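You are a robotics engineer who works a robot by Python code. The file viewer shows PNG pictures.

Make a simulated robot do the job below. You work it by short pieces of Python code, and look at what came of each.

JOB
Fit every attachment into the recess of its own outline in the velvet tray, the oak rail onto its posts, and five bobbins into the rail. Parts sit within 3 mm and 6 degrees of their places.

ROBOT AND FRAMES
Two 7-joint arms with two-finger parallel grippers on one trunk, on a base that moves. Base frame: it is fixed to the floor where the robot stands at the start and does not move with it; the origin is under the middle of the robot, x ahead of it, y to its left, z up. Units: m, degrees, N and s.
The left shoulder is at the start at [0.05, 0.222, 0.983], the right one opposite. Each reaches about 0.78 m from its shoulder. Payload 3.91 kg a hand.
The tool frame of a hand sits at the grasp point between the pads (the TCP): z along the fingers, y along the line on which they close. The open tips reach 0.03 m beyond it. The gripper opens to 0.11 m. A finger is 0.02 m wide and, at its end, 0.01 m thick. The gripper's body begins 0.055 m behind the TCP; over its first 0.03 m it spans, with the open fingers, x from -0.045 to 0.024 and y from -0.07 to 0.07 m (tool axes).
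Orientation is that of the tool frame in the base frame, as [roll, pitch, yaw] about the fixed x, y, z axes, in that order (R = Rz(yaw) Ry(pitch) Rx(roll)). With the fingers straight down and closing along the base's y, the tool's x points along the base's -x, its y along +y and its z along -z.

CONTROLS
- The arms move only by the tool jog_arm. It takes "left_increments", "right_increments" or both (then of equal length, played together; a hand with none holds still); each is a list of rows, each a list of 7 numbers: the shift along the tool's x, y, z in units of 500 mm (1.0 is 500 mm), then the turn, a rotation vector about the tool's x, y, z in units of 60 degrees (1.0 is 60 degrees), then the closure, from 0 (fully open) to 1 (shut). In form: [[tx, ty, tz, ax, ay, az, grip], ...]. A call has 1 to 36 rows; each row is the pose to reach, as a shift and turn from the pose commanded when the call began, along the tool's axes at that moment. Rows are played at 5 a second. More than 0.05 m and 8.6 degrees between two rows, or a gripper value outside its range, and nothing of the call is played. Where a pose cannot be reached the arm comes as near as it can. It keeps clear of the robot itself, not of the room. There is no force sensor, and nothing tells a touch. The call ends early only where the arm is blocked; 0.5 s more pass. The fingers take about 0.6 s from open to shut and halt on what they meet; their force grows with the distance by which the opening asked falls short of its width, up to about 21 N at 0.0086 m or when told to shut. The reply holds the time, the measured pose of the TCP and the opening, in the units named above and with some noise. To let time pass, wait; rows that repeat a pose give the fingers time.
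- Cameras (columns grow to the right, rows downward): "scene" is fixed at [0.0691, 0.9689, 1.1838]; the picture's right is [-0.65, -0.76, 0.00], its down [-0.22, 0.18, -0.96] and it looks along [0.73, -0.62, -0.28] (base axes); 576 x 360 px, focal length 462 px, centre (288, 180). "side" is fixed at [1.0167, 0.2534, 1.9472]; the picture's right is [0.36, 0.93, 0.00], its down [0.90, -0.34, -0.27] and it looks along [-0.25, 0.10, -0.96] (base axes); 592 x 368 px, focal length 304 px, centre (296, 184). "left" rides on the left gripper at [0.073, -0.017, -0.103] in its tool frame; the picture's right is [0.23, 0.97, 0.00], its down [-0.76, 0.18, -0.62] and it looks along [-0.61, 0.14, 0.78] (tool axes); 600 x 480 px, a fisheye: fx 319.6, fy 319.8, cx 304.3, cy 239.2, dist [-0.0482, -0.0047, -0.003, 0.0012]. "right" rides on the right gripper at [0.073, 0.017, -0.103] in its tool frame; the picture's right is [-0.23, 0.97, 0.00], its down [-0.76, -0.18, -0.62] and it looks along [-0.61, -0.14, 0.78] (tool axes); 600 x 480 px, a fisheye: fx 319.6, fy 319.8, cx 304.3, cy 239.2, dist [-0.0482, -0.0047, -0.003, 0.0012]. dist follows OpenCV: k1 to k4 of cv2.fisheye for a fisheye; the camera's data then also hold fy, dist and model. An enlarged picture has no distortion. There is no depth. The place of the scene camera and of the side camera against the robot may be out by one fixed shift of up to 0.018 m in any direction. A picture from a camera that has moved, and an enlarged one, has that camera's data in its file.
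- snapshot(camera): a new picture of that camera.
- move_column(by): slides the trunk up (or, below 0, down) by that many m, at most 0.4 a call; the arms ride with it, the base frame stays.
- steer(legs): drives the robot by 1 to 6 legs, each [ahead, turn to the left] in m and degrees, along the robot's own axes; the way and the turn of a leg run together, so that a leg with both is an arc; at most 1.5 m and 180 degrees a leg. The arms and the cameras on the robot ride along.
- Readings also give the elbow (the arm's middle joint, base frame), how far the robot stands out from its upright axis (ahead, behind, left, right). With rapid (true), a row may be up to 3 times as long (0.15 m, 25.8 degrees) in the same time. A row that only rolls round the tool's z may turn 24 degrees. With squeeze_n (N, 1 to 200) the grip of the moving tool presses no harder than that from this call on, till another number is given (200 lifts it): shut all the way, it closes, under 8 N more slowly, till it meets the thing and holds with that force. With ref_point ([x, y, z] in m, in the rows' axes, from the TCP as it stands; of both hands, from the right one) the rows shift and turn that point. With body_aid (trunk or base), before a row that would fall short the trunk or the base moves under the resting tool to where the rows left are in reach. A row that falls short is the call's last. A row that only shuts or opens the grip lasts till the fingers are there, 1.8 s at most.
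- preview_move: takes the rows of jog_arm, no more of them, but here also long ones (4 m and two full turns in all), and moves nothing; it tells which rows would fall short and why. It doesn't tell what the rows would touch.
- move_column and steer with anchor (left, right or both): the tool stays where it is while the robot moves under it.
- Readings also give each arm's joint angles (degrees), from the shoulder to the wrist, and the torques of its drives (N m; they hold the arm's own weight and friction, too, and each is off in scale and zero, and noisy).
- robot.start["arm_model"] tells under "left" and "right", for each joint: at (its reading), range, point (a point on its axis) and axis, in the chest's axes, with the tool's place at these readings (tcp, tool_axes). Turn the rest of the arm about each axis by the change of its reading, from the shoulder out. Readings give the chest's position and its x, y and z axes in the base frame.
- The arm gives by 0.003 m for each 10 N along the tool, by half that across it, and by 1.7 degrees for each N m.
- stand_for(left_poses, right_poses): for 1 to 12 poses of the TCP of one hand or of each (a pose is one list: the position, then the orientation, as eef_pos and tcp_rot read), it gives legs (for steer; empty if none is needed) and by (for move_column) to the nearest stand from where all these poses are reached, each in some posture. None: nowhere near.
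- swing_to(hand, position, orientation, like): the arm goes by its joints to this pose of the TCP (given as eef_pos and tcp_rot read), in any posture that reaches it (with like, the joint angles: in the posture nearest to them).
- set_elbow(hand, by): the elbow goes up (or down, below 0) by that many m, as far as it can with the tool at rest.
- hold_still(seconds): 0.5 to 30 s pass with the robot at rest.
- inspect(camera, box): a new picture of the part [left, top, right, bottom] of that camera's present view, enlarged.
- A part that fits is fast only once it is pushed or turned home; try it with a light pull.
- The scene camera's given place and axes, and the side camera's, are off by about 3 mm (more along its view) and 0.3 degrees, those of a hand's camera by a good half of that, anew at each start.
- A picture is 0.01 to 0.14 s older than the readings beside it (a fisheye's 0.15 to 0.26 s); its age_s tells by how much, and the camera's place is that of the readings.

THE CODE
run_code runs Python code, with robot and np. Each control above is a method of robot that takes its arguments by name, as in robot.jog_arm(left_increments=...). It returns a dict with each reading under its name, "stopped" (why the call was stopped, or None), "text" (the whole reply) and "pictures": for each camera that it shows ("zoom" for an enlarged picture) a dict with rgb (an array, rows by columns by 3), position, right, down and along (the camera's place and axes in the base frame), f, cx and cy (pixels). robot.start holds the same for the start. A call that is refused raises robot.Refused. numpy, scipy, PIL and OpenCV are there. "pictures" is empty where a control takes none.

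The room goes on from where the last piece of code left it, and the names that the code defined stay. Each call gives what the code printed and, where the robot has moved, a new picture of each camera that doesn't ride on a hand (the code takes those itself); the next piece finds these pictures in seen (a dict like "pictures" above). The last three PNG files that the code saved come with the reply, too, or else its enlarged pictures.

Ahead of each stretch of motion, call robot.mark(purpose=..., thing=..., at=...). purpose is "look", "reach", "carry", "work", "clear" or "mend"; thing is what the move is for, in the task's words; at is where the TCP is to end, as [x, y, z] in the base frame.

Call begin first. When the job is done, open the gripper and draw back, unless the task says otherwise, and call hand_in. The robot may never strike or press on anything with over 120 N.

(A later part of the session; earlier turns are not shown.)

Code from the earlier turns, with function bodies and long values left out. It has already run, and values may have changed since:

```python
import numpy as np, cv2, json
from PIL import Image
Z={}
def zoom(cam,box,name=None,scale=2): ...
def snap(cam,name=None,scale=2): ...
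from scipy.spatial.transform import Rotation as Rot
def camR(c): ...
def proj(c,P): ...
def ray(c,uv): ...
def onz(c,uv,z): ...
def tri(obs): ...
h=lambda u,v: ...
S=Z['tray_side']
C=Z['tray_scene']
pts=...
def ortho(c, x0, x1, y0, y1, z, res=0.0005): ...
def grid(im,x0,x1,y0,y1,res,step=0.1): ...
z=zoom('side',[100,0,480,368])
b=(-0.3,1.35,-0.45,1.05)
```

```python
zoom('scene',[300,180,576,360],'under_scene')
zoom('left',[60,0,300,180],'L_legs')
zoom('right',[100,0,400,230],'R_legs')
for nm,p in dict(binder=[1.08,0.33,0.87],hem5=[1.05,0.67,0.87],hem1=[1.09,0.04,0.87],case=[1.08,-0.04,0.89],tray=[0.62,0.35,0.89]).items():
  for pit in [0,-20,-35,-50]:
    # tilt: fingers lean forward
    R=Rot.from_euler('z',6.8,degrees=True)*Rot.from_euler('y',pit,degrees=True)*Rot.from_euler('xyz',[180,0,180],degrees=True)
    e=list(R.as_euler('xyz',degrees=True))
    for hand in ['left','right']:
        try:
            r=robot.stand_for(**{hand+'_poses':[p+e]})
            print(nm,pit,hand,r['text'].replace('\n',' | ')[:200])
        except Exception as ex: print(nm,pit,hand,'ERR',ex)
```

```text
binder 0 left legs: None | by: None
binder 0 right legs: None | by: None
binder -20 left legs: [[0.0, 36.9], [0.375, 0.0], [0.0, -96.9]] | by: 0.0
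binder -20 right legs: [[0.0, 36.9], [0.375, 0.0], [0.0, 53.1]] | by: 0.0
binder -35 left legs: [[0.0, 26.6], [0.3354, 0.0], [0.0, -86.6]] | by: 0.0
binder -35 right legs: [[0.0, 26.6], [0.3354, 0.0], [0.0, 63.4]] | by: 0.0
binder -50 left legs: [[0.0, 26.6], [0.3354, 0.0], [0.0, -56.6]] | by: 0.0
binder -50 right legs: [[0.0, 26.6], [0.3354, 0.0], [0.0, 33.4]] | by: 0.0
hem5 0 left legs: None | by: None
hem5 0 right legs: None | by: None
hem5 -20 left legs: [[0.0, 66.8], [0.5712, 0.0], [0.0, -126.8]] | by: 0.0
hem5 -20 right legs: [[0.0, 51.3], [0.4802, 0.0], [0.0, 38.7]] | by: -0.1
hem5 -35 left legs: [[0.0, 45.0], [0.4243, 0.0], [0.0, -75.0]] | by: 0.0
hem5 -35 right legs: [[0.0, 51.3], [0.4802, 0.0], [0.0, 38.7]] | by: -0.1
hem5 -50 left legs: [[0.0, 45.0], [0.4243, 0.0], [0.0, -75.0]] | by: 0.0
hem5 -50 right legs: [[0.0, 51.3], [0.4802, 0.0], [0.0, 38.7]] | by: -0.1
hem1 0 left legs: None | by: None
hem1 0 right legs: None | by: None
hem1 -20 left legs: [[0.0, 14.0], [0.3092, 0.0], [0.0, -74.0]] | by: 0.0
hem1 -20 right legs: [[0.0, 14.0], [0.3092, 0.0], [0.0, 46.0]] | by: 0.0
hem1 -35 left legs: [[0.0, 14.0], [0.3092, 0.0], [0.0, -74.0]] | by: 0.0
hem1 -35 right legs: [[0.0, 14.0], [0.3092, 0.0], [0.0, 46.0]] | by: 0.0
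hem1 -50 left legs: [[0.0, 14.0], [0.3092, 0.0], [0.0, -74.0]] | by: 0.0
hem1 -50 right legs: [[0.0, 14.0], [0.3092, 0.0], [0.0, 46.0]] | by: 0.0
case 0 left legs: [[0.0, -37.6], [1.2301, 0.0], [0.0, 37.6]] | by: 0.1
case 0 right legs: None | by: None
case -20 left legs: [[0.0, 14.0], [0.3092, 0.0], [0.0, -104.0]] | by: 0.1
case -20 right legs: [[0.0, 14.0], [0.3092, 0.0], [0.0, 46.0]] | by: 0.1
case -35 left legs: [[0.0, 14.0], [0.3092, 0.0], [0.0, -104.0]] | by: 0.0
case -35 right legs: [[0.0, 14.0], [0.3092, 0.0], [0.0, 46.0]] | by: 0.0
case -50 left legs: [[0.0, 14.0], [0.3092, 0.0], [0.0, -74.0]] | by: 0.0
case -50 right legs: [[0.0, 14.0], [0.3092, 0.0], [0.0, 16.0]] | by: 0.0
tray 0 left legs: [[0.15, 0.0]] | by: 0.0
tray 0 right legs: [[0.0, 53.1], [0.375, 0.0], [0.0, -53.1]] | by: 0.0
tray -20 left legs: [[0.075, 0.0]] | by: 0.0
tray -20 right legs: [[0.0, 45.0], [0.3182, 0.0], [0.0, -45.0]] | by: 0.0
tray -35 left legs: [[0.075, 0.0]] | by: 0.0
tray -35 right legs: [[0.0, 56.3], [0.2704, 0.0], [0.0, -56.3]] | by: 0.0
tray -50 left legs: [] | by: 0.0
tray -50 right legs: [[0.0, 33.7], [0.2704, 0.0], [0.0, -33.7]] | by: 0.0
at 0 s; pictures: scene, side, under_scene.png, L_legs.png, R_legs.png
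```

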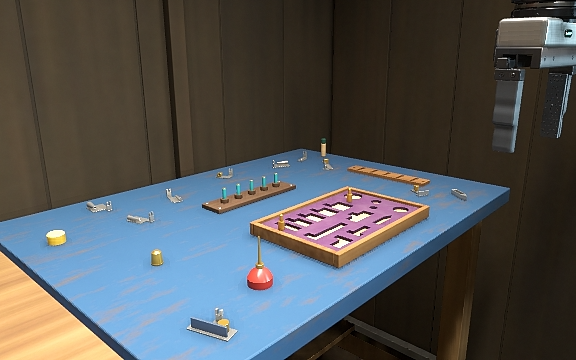

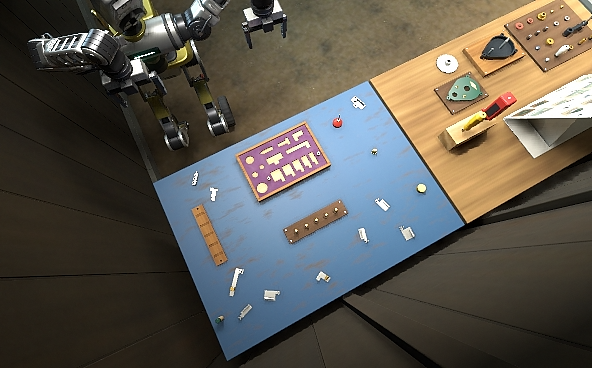

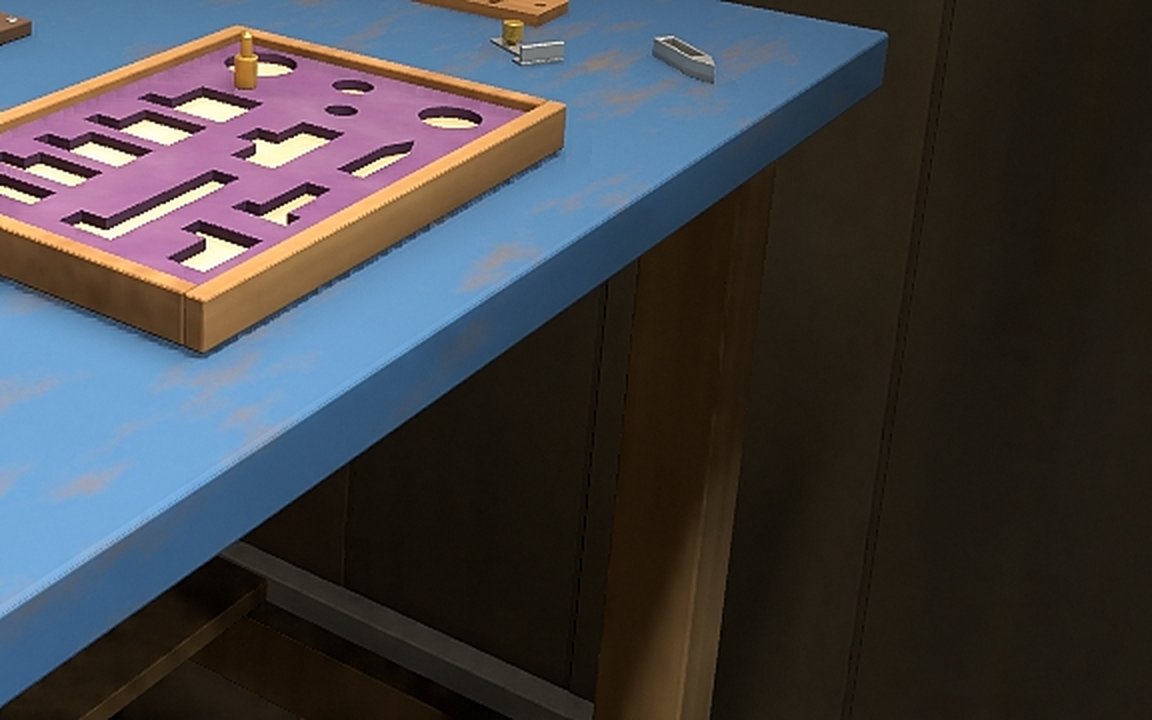

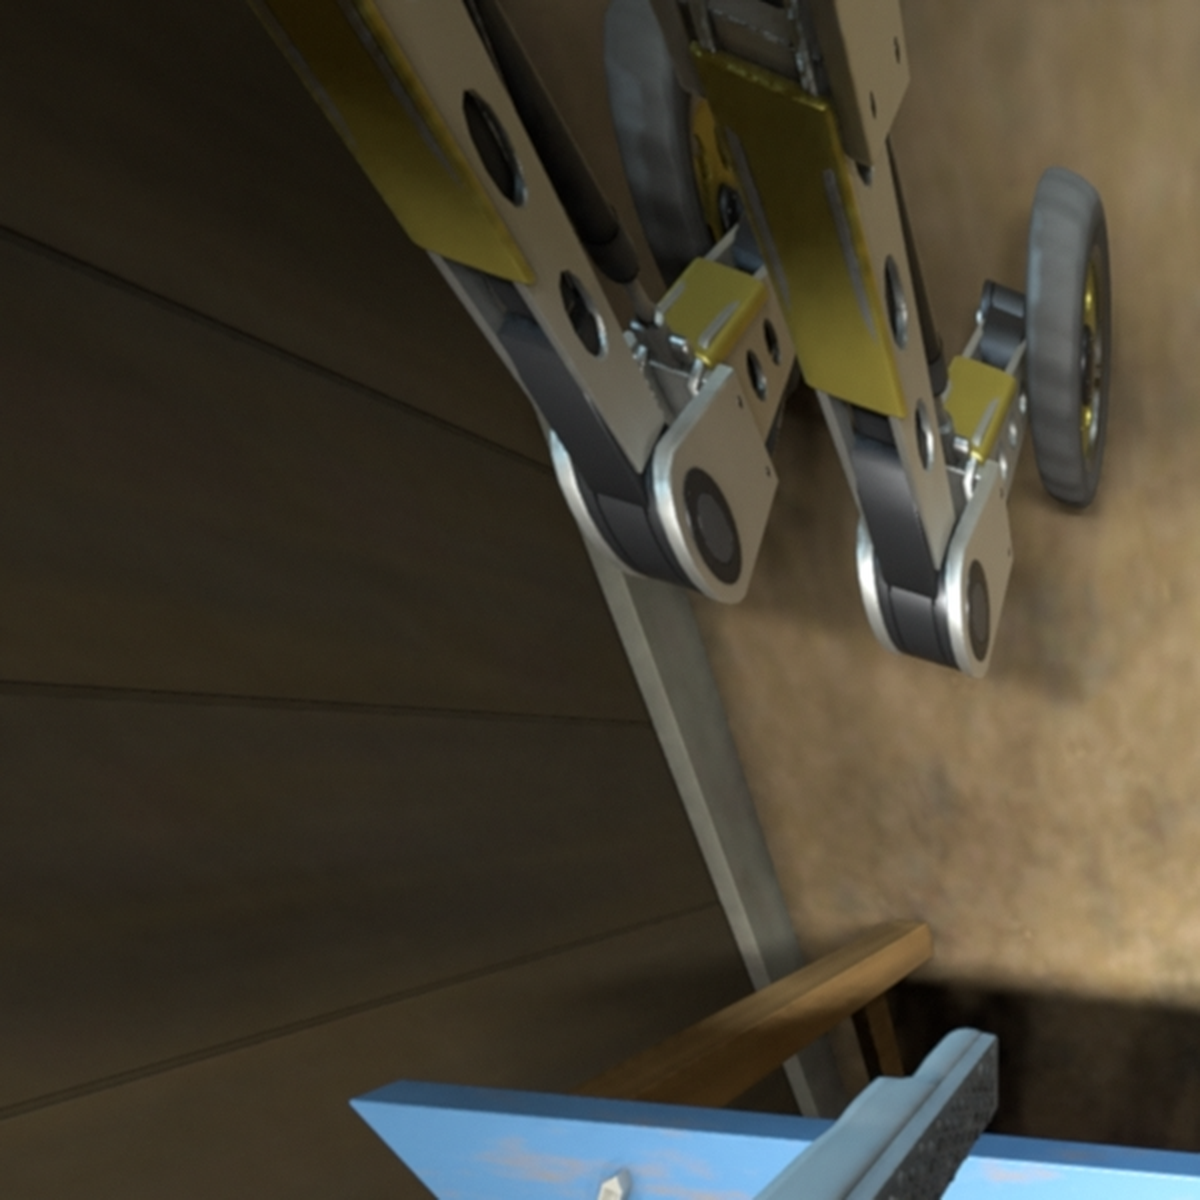

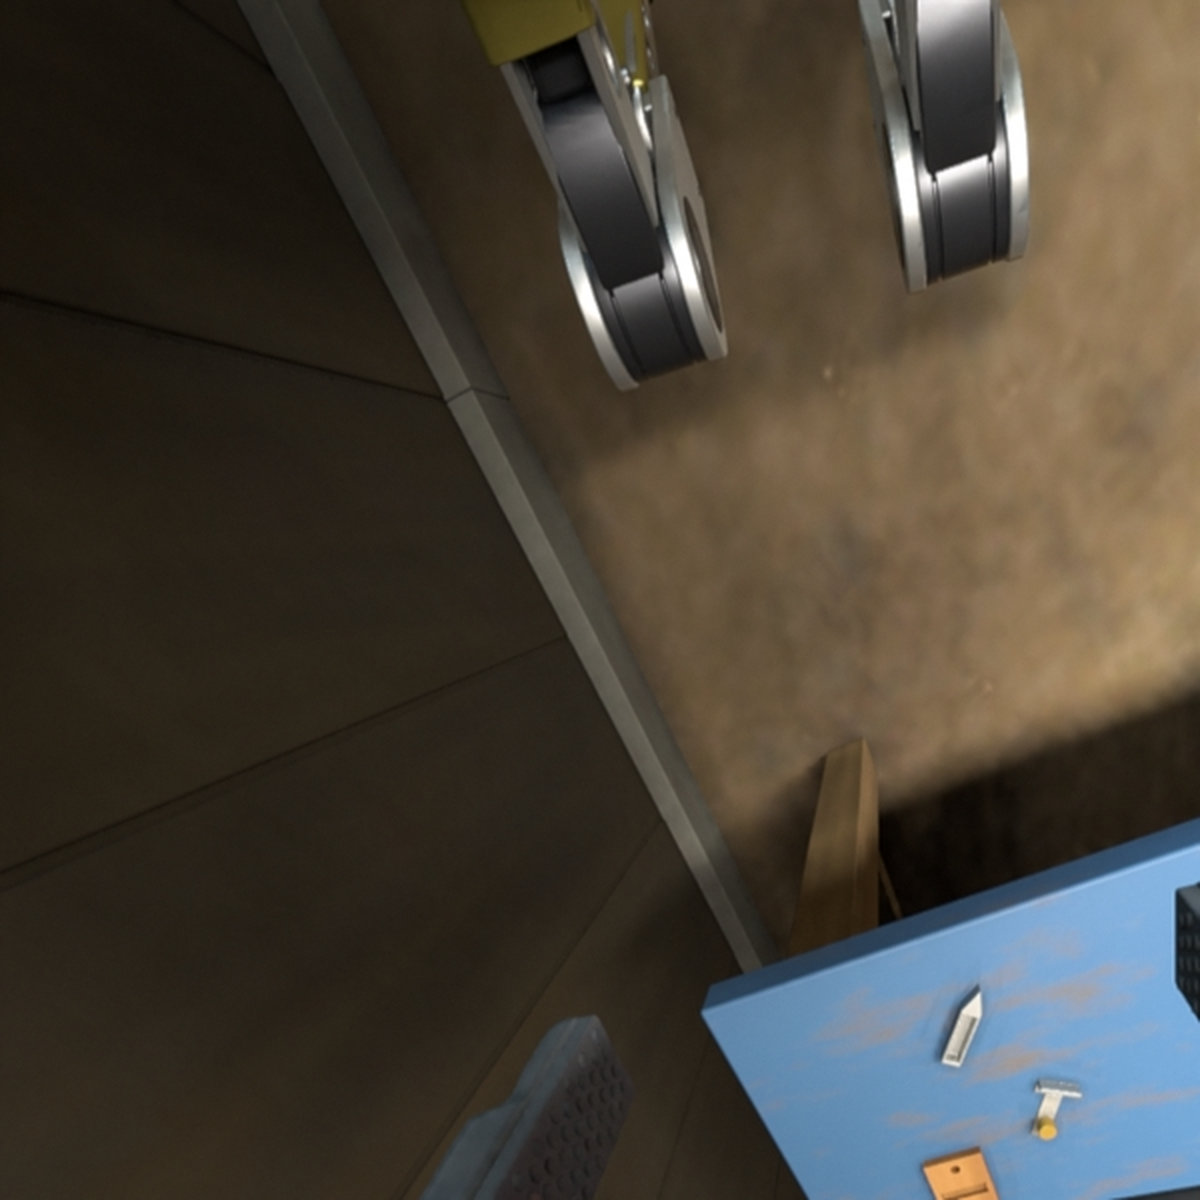

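```python
L=Z['L_legs'];Rr=Z['R_legs'];S=Z['robot_side']
print('knee L front',tri([(L,h(925,665)),(Rr,h(965,275))]), tri([(S,h(838,548)),(L,h(925,665))]))
print('knee R front',tri([(L,h(660,575)),(Rr,h(668,372))]))
print('leg foot R',onz(L,[h(925,925),h(890,922),h(933,965)],0),onz(Rr,[h(864,738),h(826,755)],0))
print('wall',onz(Rr,[h(320,0),h(508,398),h(775,955)],0),onz(Rr,[h(236,0),h(447,403),h(741,972)],0.1))
print('leg foot L',onz(Z['L0'],[h(735,232),h(770,235),h(795,242)],0))
print('wheel',onz(L,[h(1075,500),h(1060,170)],0.1))
zoom('side',[90,0,220,80],'torso_side')
zoom('left',[300,60,500,260],'L_leg2')
zoom('right',[250,60,600,260],'R_leg2')
```

```text
knee L front (array([0.2143, 0.115 , 0.4067]), [1.2, 1.2]) (array([0.2128, 0.1207, 0.4257]), [1.1, 1.1])
knee R front (array([ 0.2099, -0.123 ,  0.4095]), [4.5, 4.5])
leg foot R [[ 0.5929 -0.0664  0.    ]
 [ 0.6028 -0.1323  0.    ]
 [ 0.6669 -0.0564  0.    ]] [[ 0.5913 -0.061   0.    ]
 [ 0.6011 -0.1221  0.    ]]
wall [[-0.1597 -0.4153  0.    ]
 [ 0.1361 -0.3841  0.    ]
 [ 0.896  -0.2973  0.    ]] [[-0.1377 -0.4532  0.1   ]
 [ 0.14   -0.4191  0.1   ]
 [ 0.8676 -0.3359  0.1   ]]
leg foot L [[0.5006 0.7305 0.    ]
 [0.4859 0.8003 0.    ]
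 [0.4842 0.8549 0.    ]]
wheel [[ 0.0122  0.1942  0.1   ]
 [-0.1995  0.1615  0.1   ]]
at 0 s; pictures: torso_side.png, L_leg2.png, R_leg2.png
```

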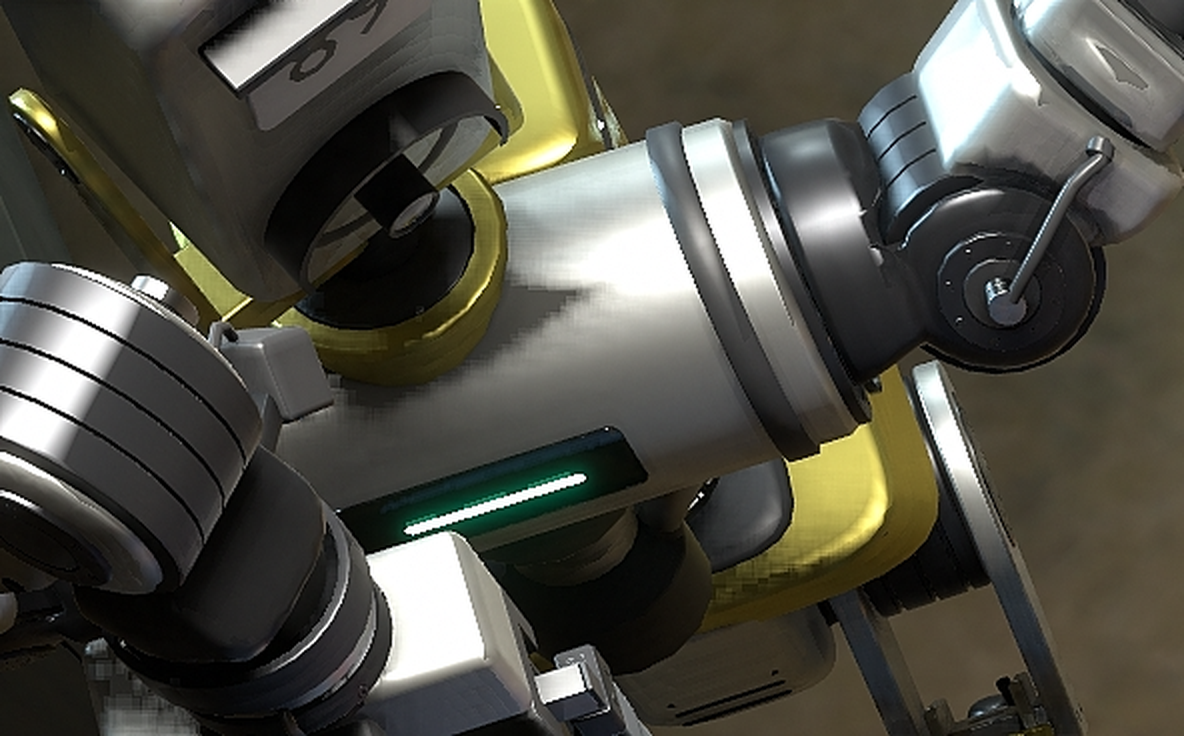

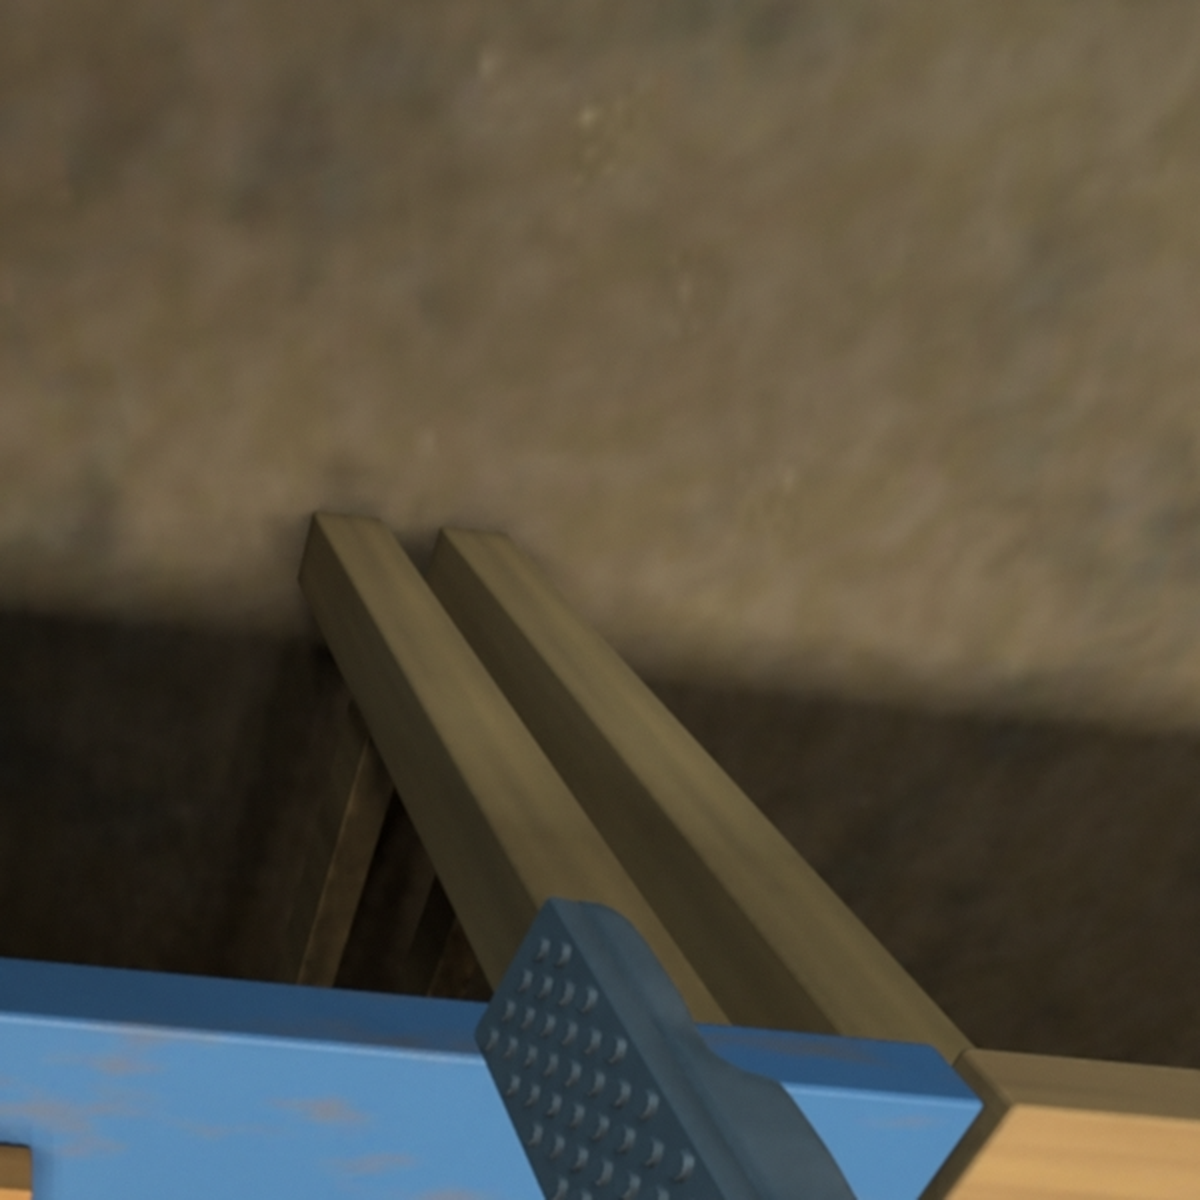

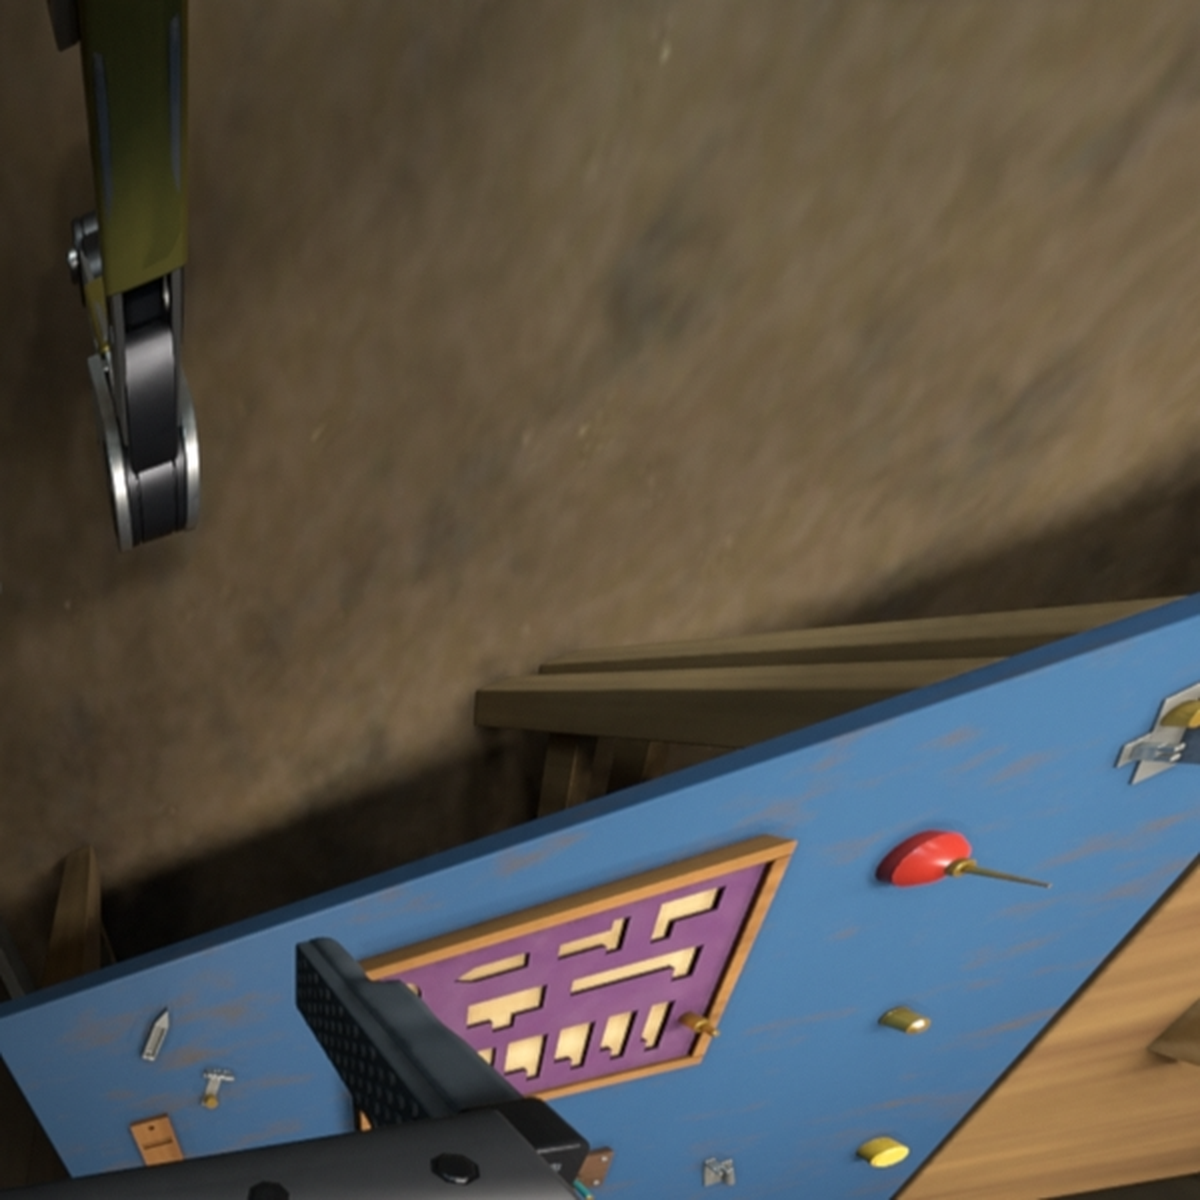

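```python
zoom('left',[0,0,400,20],'L_body')
zoom('right',[100,0,560,20],'R_body')
sc=robot.start['pictures']['scene']
```

```text
at 0 s; pictures: L_body.png, R_body.png
```

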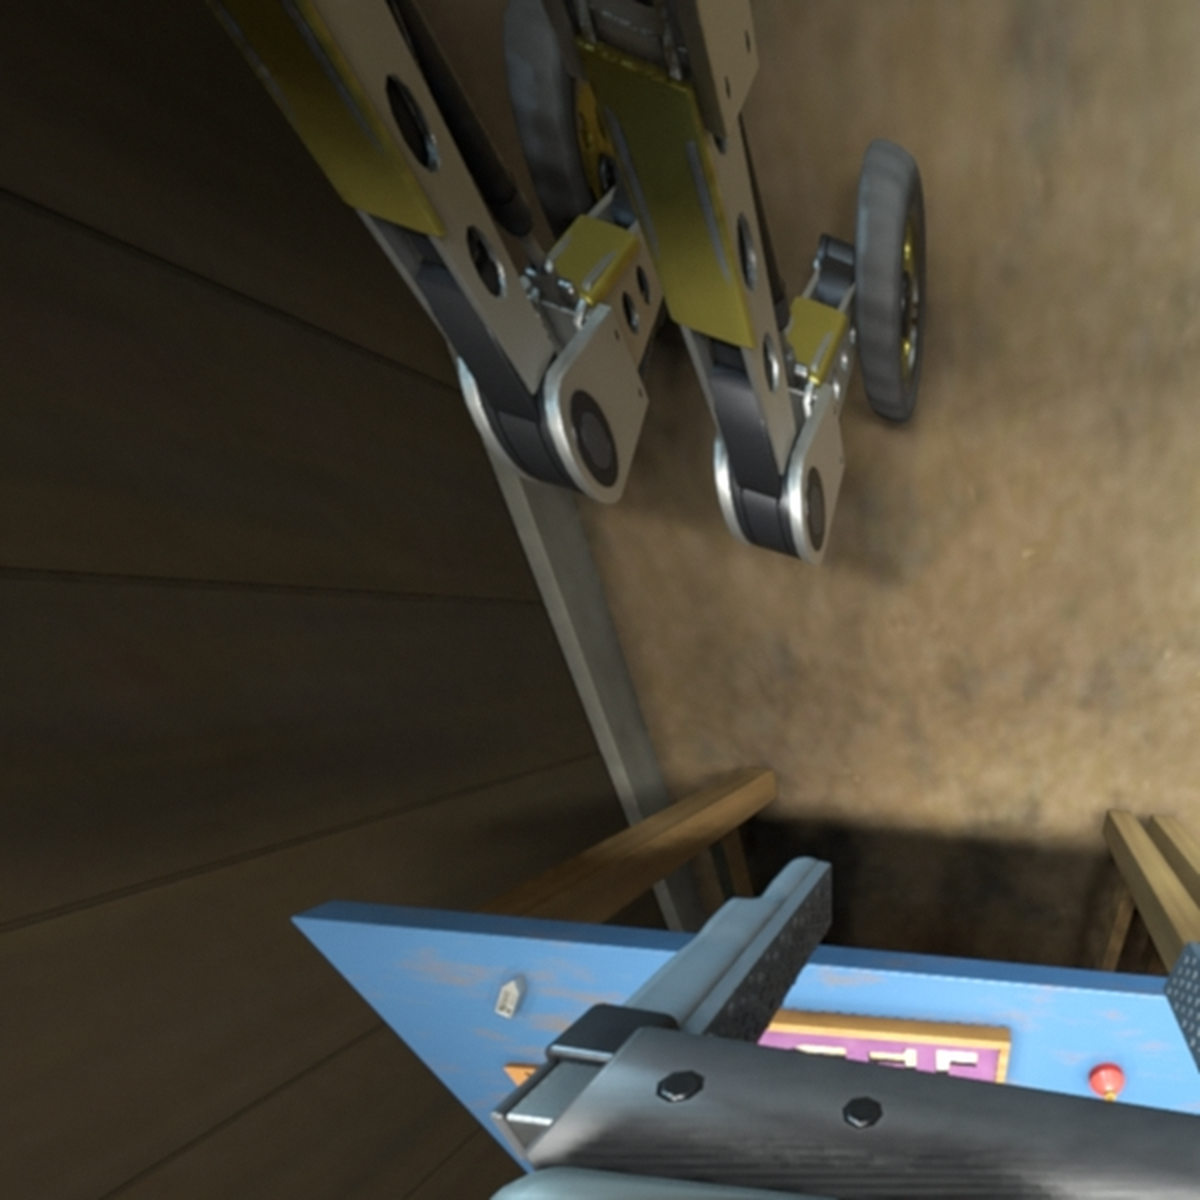

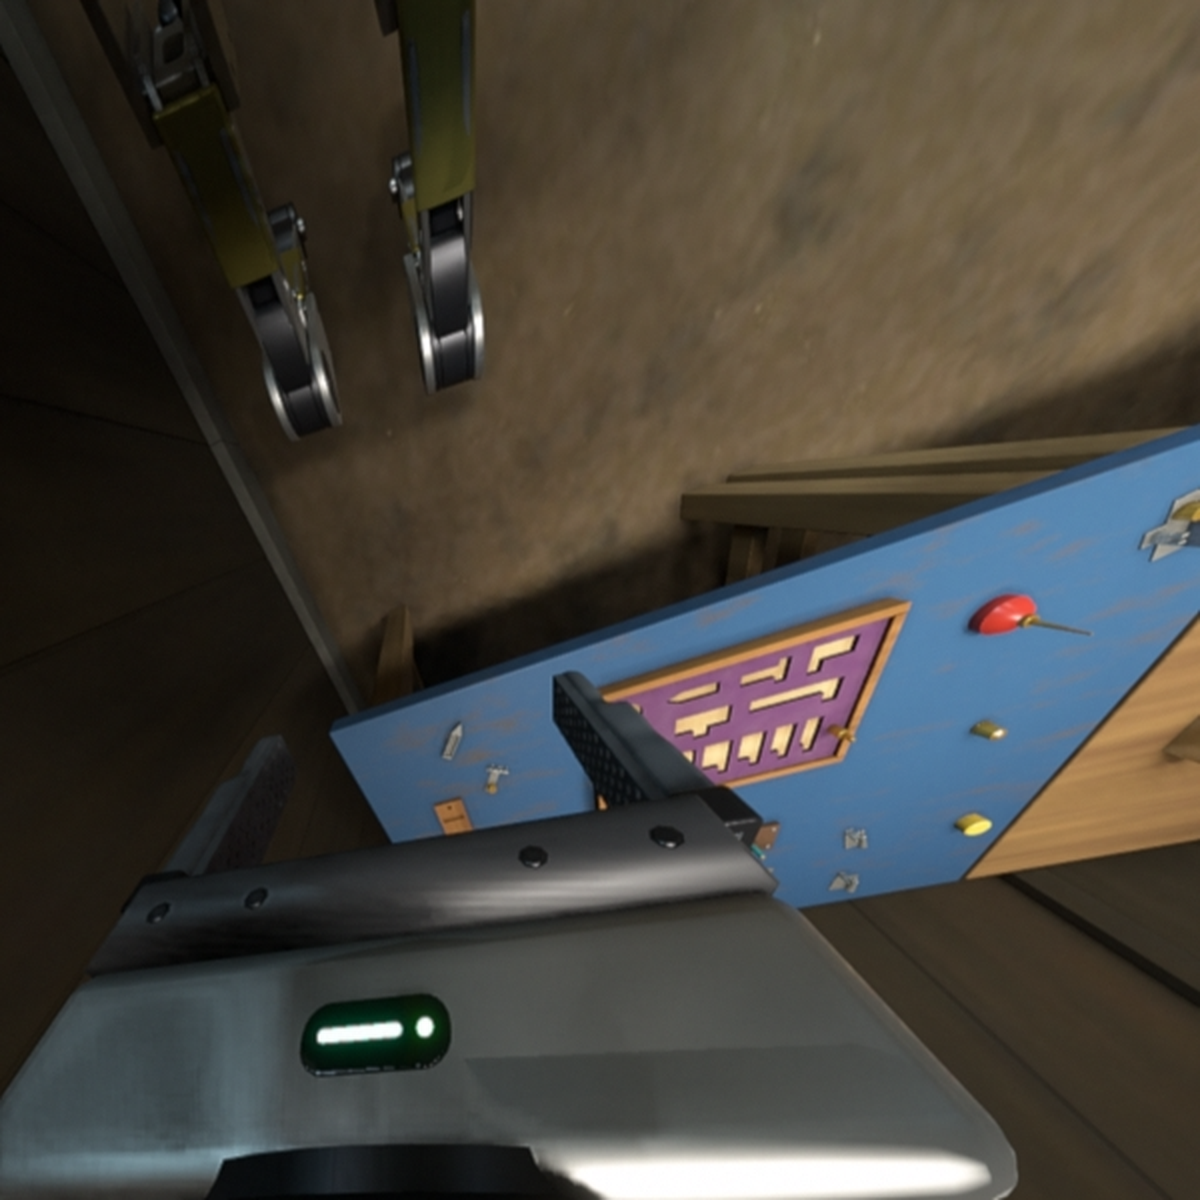

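```python
AM=robot.start['arm_model']
def rodr(a,t):
    K=np.array([[0,-a[2],a[1]],[a[2],0,-a[0]],[-a[1],a[0],0]]); return np.eye(3)+np.sin(t)*K+(1-np.cos(t))*K@K
class Arm:
    def __init__(s,hand):
        m=AM[hand]; s.hand=hand; s.q0=np.array(m['at']); s.P=np.array(m['point']); s.A=np.array(m['axis']); s.A/=np.linalg.norm(s.A,axis=1)[:,None]
        s.lo,s.hi=np.array(m['range']).T; s.tcp=np.array(m['tcp']); u,_,vt=np.linalg.svd(np.array(m['tool_axes']).T); s.R0=u@vt
    def fk(s,q,full=False):
        R=np.eye(3);t=np.zeros(3);Ps=[];As=[]
        for i in range(7):
            Ps.append(R@s.P[i]+t);As.append(R@s.A[i])
            Ri=rodr(s.A[i],np.radians(q[i]-s.q0[i])); t=t+R@(s.P[i]-Ri@s.P[i]); R=R@Ri
        p=R@s.tcp+t; Rt=R@s.R0
        return (p,Rt,np.array(Ps),np.array(As)) if full else (p,Rt)
    def ik(s,p,R,q,margin=3,iters=80,null=0.0):
        q=np.array(q,float); lo=s.lo+margin;hi=s.hi-margin; q=np.clip(q,lo,hi)
        for it in range(iters):
            pc,Rc,Ps,As=s.fk(q,True)
            e=np.r_[p-pc,0.2*Rot.from_matrix(R@Rc.T).as_rotvec()]
            if np.linalg.norm(e)<2e-4: return q,True
            J=np.vstack([np.cross(As,pc-Ps).T,0.2*As.T])
            w=np.ones(7)
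            for _ in range(3):
                Jw=J*w; dq=w*(Jw.T@np.linalg.solve(Jw@Jw.T+1e-4*np.eye(6),e))
                bad=((q<=lo+1e-6)&(dq<0))|((q>=hi-1e-6)&(dq>0))
                if not bad.any(): break
                w[bad]=0
            dq=np.degrees(dq); m=np.abs(dq).max()
            if m>20: dq*=20/m
            q=np.clip(q+dq,lo,hi)
        return q,False
ARM={k:Arm(k) for k in ['left','right']}
for k in ARM:
    a=ARM[k]; p,R,Ps,As=a.fk(np.zeros(7),True); print(k,'zero',p,R.round(2).tolist()); print(Ps);print(As.round(2))
```

```text
left zero [ 0.05    0.2223 -0.7756] [[-1.0, 0.0, 0.0], [0.0, 1.0, 0.0], [-0.0, 0.0, -1.0]]
[[ 0.05    0.1578  0.    ]
 [ 0.05    0.2222  0.    ]
 [ 0.05    0.2222 -0.0893]
 [ 0.07    0.2222 -0.2976]
 [ 0.05    0.2222 -0.3899]
 [ 0.05    0.2223 -0.5856]
 [ 0.05    0.2223 -0.6406]]
[[ 0. -1.  0.]
 [ 1.  0. -0.]
 [ 0. -0.  1.]
 [-0. -1. -0.]
 [-0. -0.  1.]
 [-0. -1. -0.]
 [-0. -0.  1.]]
right zero [ 0.0502 -0.2221 -0.7756] [[-1.0, -0.0, 0.0], [-0.0, 1.0, 0.0], [-0.0, 0.0, -1.0]]
[[ 0.05   -0.1578  0.    ]
 [ 0.05   -0.2222  0.    ]
 [ 0.05   -0.2222 -0.0893]
 [ 0.0699 -0.2222 -0.2976]
 [ 0.05   -0.2222 -0.3898]
 [ 0.0501 -0.2222 -0.5856]
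 [ 0.0501 -0.2222 -0.6406]]
[[ 0. -1.  0.]
 [-1.  0. -0.]
 [ 0.  0. -1.]
 [-0. -1. -0.]
 [ 0.  0. -1.]
 [ 0. -1. -0.]
 [ 0.  0. -1.]]
at 0 s; pictures: none, as the robot has not moved
```

```python
SIDE0=robot.start['pictures']['side']
def zoom_at(cam,P,half,base=None):
    c=base or (SIDE0 if cam=='side' else robot.start['pictures']['scene'])
    uv=proj(c,P)[0]; H,W=c['rgb'].shape[:2]
    w=half; hh=half*H/W if cam in('side','scene') else half
    box=[int(round(max(0,uv[0]-w))),int(round(max(0,uv[1]-hh))),int(round(min(W,uv[0]+w))),int(round(min(H,uv[1]+hh)))]
    return robot.inspect(camera=cam,box=box)['pictures']['zoom']
def orthoR(c,P0,ang,hw,hh,res):
    # centre P0 (x,y,z); image up = direction ang (deg), left = ang+90
    a=np.radians(ang); eu=np.array([np.cos(a),np.sin(a),0]); ev=np.array([-np.sin(a),np.cos(a),0])
    nu=int(round(2*hh/res)); nv=int(round(2*hw/res))
    U=hh-(np.arange(nu)+0.5)*res; V=hw-(np.arange(nv)+0.5)*res
    UU,VV=np.meshgrid(U,V,indexing='ij')
    P=np.array(P0)+UU.reshape(-1,1)*eu+VV.reshape(-1,1)*ev
    uv=proj(c,P).astype(np.float32)-0.5
    return cv2.remap(c['rgb'],uv[:,0].reshape(UU.shape),uv[:,1].reshape(UU.shape),cv2.INTER_CUBIC)
def ticks(im,hw,hh,res,step=0.01,lab=True):
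    im=np.ascontiguousarray(im); ov=im.copy()
    for k in range(-int(hh/step),int(hh/step)+1):
        v=int(round((hh-k*step)/res)); cv2.line(ov,(0,v),(im.shape[1],v),(255,255,0),1)
    for k in range(-int(hw/step),int(hw/step)+1):
        u=int(round((hw-k*step)/res)); cv2.line(ov,(u,0),(u,im.shape[0]),(255,255,0),1)
    im=cv2.addWeighted(im,0.75,ov,0.25,0)
    if lab:
        for k in range(-int(hh/step),int(hh/step)+1):
            cv2.putText(im,str(int(round(k*step*1000))),(1,int(round((hh-k*step)/res))+4),0,0.38,(255,255,255),1)
        for k in range(-int(hw/step),int(hw/step)+1):
            cv2.putText(im,str(int(round(k*step*1000))),(int(round((hw-k*step)/res))-9,10),0,0.38,(255,255,255),1)
    return im
TC=np.array([0.633,0.3485,0.864])
zt=zoom_at('side',TC,62); Z['tray6']=zt
im=orthoR(zt,TC,6.9,0.16,0.11,0.00025)
Image.fromarray(ticks(im,0.16,0.11,0.00025)).save('tray_o.png')
items0=dict(shuttle=(0.575,0.015),guide=(0.655,0.06),tucker=(0.985,0.045),hem1=(1.09,0.045),case=(1.08,-0.038),hem4=(1.07,0.145),binder=(1.08,0.33),hem2=(1.0,0.52),hem3=(0.92,0.635),hem5=(1.045,0.67),wax=(0.915,0.795),thimble=(0.72,0.695),oil=(0.555,0.607),ruffler=(0.505,0.72))
tiles=[];ZS={}
for k,p in items0.items():
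    P=[p[0],p[1],0.846]; ZS[k]=zoom_at('side',P,40)
    t=ticks(orthoR(ZS[k],P,0,0.05,0.05,0.00025),0.05,0.05,0.00025); cv2.putText(t,k,(150,390),0,0.7,(255,255,255),2); tiles.append(t)
tiles+= [np.zeros_like(t)]*2
Image.fromarray(np.vstack([np.hstack(tiles[0:4]),np.hstack(tiles[4:8])])).save('parts1.png')
Image.fromarray(np.vstack([np.hstack(tiles[8:12]),np.hstack(tiles[12:16])])).save('parts2.png')
```

```text
at 0 s; pictures: tray_o.png, parts1.png, parts2.png
```

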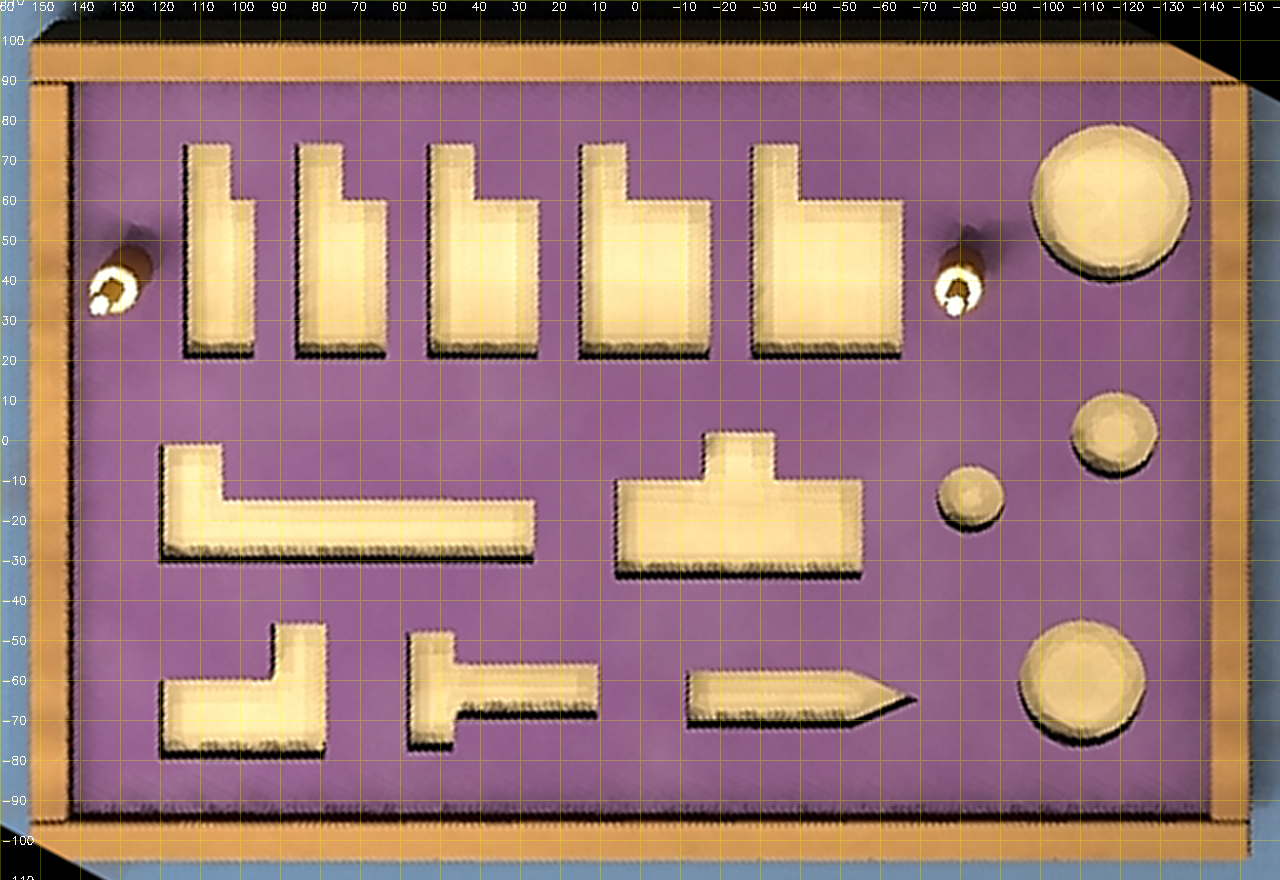

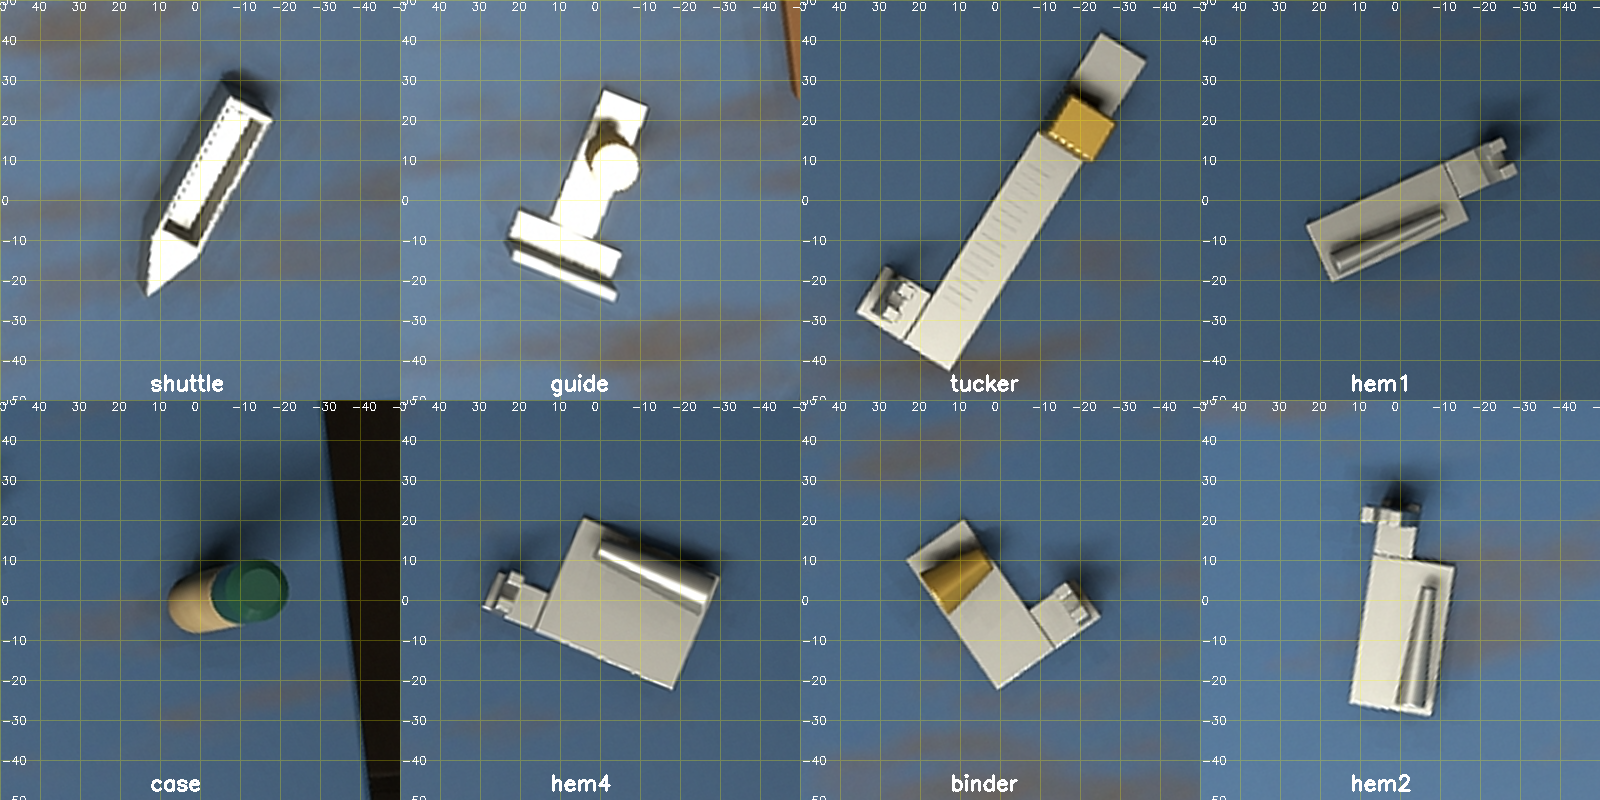

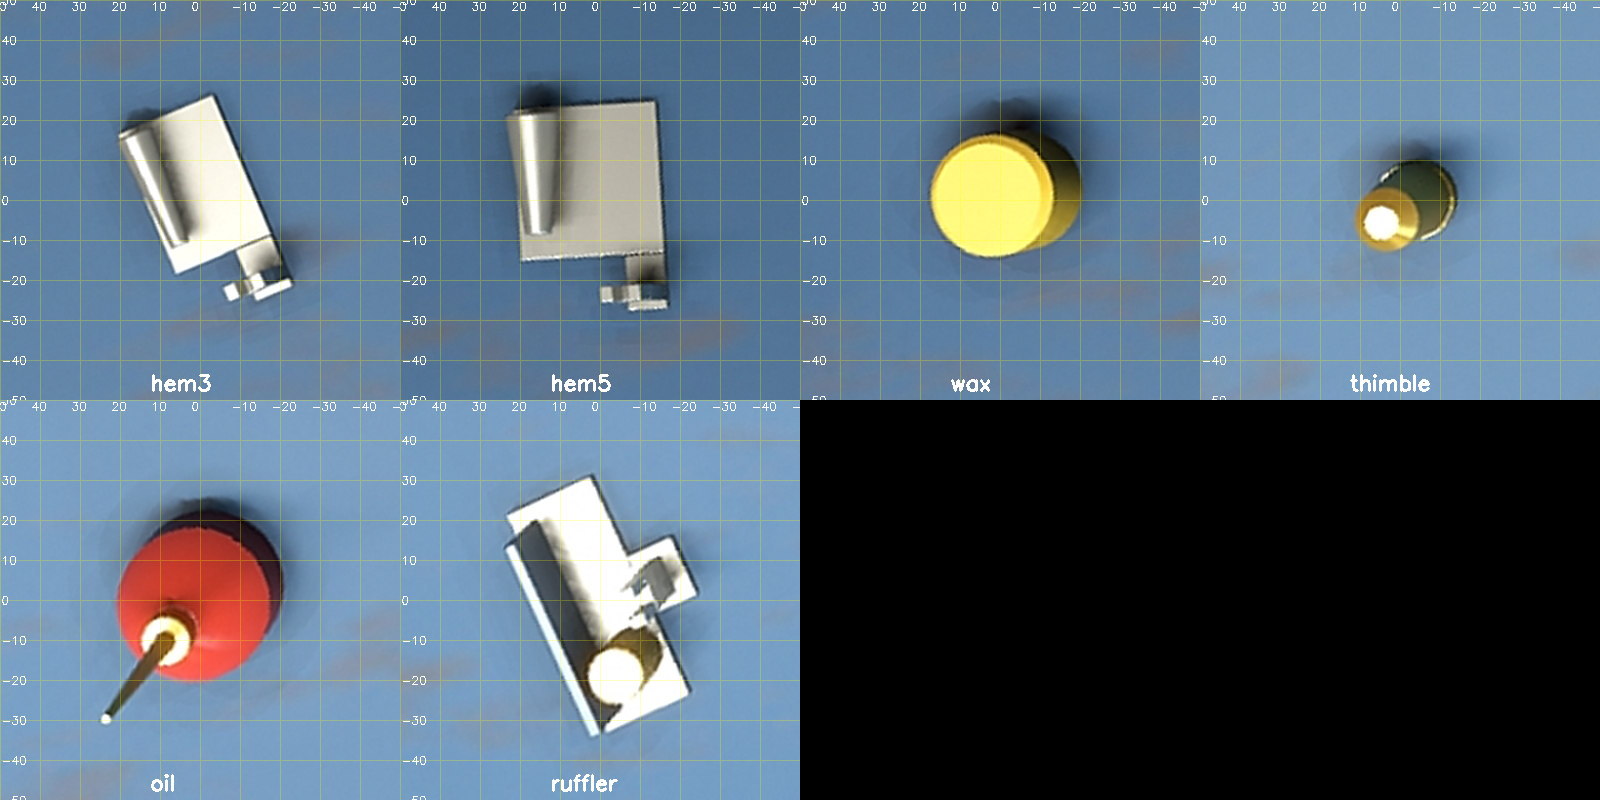

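```python
T=Z['torso_side']
def ony(c,uv,y):
    d=ray(c,uv); t=(y-c['position'][1])/d[:,1]; return c['position']+d*t[:,None]
for nm,uv in dict(hiptop=(930,365),pelvFL=(935,520),pelvFLtop=(890,500),pelvF=(712,600),pelvF2=(720,625),box=(770,715),waist=(640,670),backL=(575,150),backL2=(530,10),strap=(20,95),torsoF=(660,495),torsoB=(560,165)).items():
    print(nm,[onz(T,h(*uv),z)[0].round(3).tolist() for z in (0.55,0.65,0.75,0.85,0.98)])
OT=np.array([0.5455,-0.141]); AT=np.radians(6.9); EU=np.array([np.cos(AT),np.sin(AT)]); EV=np.array([-np.sin(AT),np.cos(AT)])
toT=lambda p:np.array([(np.array(p)[:2]-OT)@EU,(np.array(p)[:2]-OT)@EV])
frT=lambda u,v:OT+u*EU+v*EV
d=ray(sc,(333,100))[0]; o=sc['position']; t=(-0.25-toT(o)[1])/(d[:2]@EV); print('room corner',toT(o+t*d))
print('wall',[toT(p) for p in onz(Z['R_legs'],[h(236,0),h(447,403),h(741,972)],0.1)],[toT(p) for p in onz(Z['R_legs'],[h(320,0),h(508,398),h(775,955)],0)])
print('legs',toT((0.592,-0.063)),toT((0.5,0.73)),'robot',toT((0,0)),'scene cam',toT(o))
zoom('side',[60,0,180,40],'back_side')
```

```text
hiptop [[-0.314, 0.153, 0.55], [-0.219, 0.16, 0.65], [-0.124, 0.167, 0.75], [-0.028, 0.174, 0.85], [0.095, 0.184, 0.98]]
pelvFL [[-0.207, 0.126, 0.55], [-0.12, 0.135, 0.65], [-0.032, 0.144, 0.75], [0.056, 0.153, 0.85], [0.169, 0.165, 0.98]]
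pelvFLtop [[-0.23, 0.104, 0.55], [-0.141, 0.115, 0.65], [-0.052, 0.126, 0.75], [0.037, 0.136, 0.85], [0.154, 0.15, 0.98]]
pelvF [[-0.201, -0.012, 0.55], [-0.114, 0.007, 0.65], [-0.027, 0.026, 0.75], [0.061, 0.045, 0.85], [0.174, 0.07, 0.98]]
pelvF2 [[-0.183, -0.012, 0.55], [-0.097, 0.007, 0.65], [-0.011, 0.026, 0.75], [0.075, 0.045, 0.85], [0.186, 0.07, 0.98]]
box [[-0.113, 0.0, 0.55], [-0.032, 0.018, 0.65], [0.048, 0.036, 0.75], [0.129, 0.054, 0.85], [0.234, 0.078, 0.98]]
waist [[-0.17, -0.063, 0.55], [-0.085, -0.04, 0.65], [0.0, -0.018, 0.75], [0.085, 0.005, 0.85], [0.195, 0.034, 0.98]]
backL [[-0.546, -0.009, 0.55], [-0.434, 0.01, 0.65], [-0.322, 0.029, 0.75], [-0.211, 0.047, 0.85], [-0.065, 0.072, 0.98]]
backL2 [[-0.662, -0.009, 0.55], [-0.542, 0.009, 0.65], [-0.422, 0.028, 0.75], [-0.301, 0.047, 0.85], [-0.145, 0.071, 0.98]]
strap [[-0.711, -0.321, 0.55], [-0.587, -0.28, 0.65], [-0.464, -0.239, 0.75], [-0.34, -0.198, 0.85], [-0.179, -0.144, 0.98]]
torsoF [[-0.283, -0.022, 0.55], [-0.19, -0.003, 0.65], [-0.097, 0.017, 0.75], [-0.004, 0.037, 0.85], [0.117, 0.063, 0.98]]
torsoB [[-0.538, -0.02, 0.55], [-0.427, -0.001, 0.65], [-0.316, 0.019, 0.75], [-0.205, 0.038, 0.85], [-0.06, 0.064, 0.98]]
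room corner [ 0.7325 -0.25  ]
wall [array([-0.7158, -0.2278]), array([-0.4359, -0.2274]), array([ 0.2963, -0.2322])] [array([-0.7331, -0.1876]), array([-0.4356, -0.1921]), array([ 0.3292, -0.1972])]
legs [0.0555 0.0718] [0.0595 0.8702] robot [-0.5246  0.2055] scene cam [-0.3396  1.1591]
at 0 s; pictures: back_side.png
```

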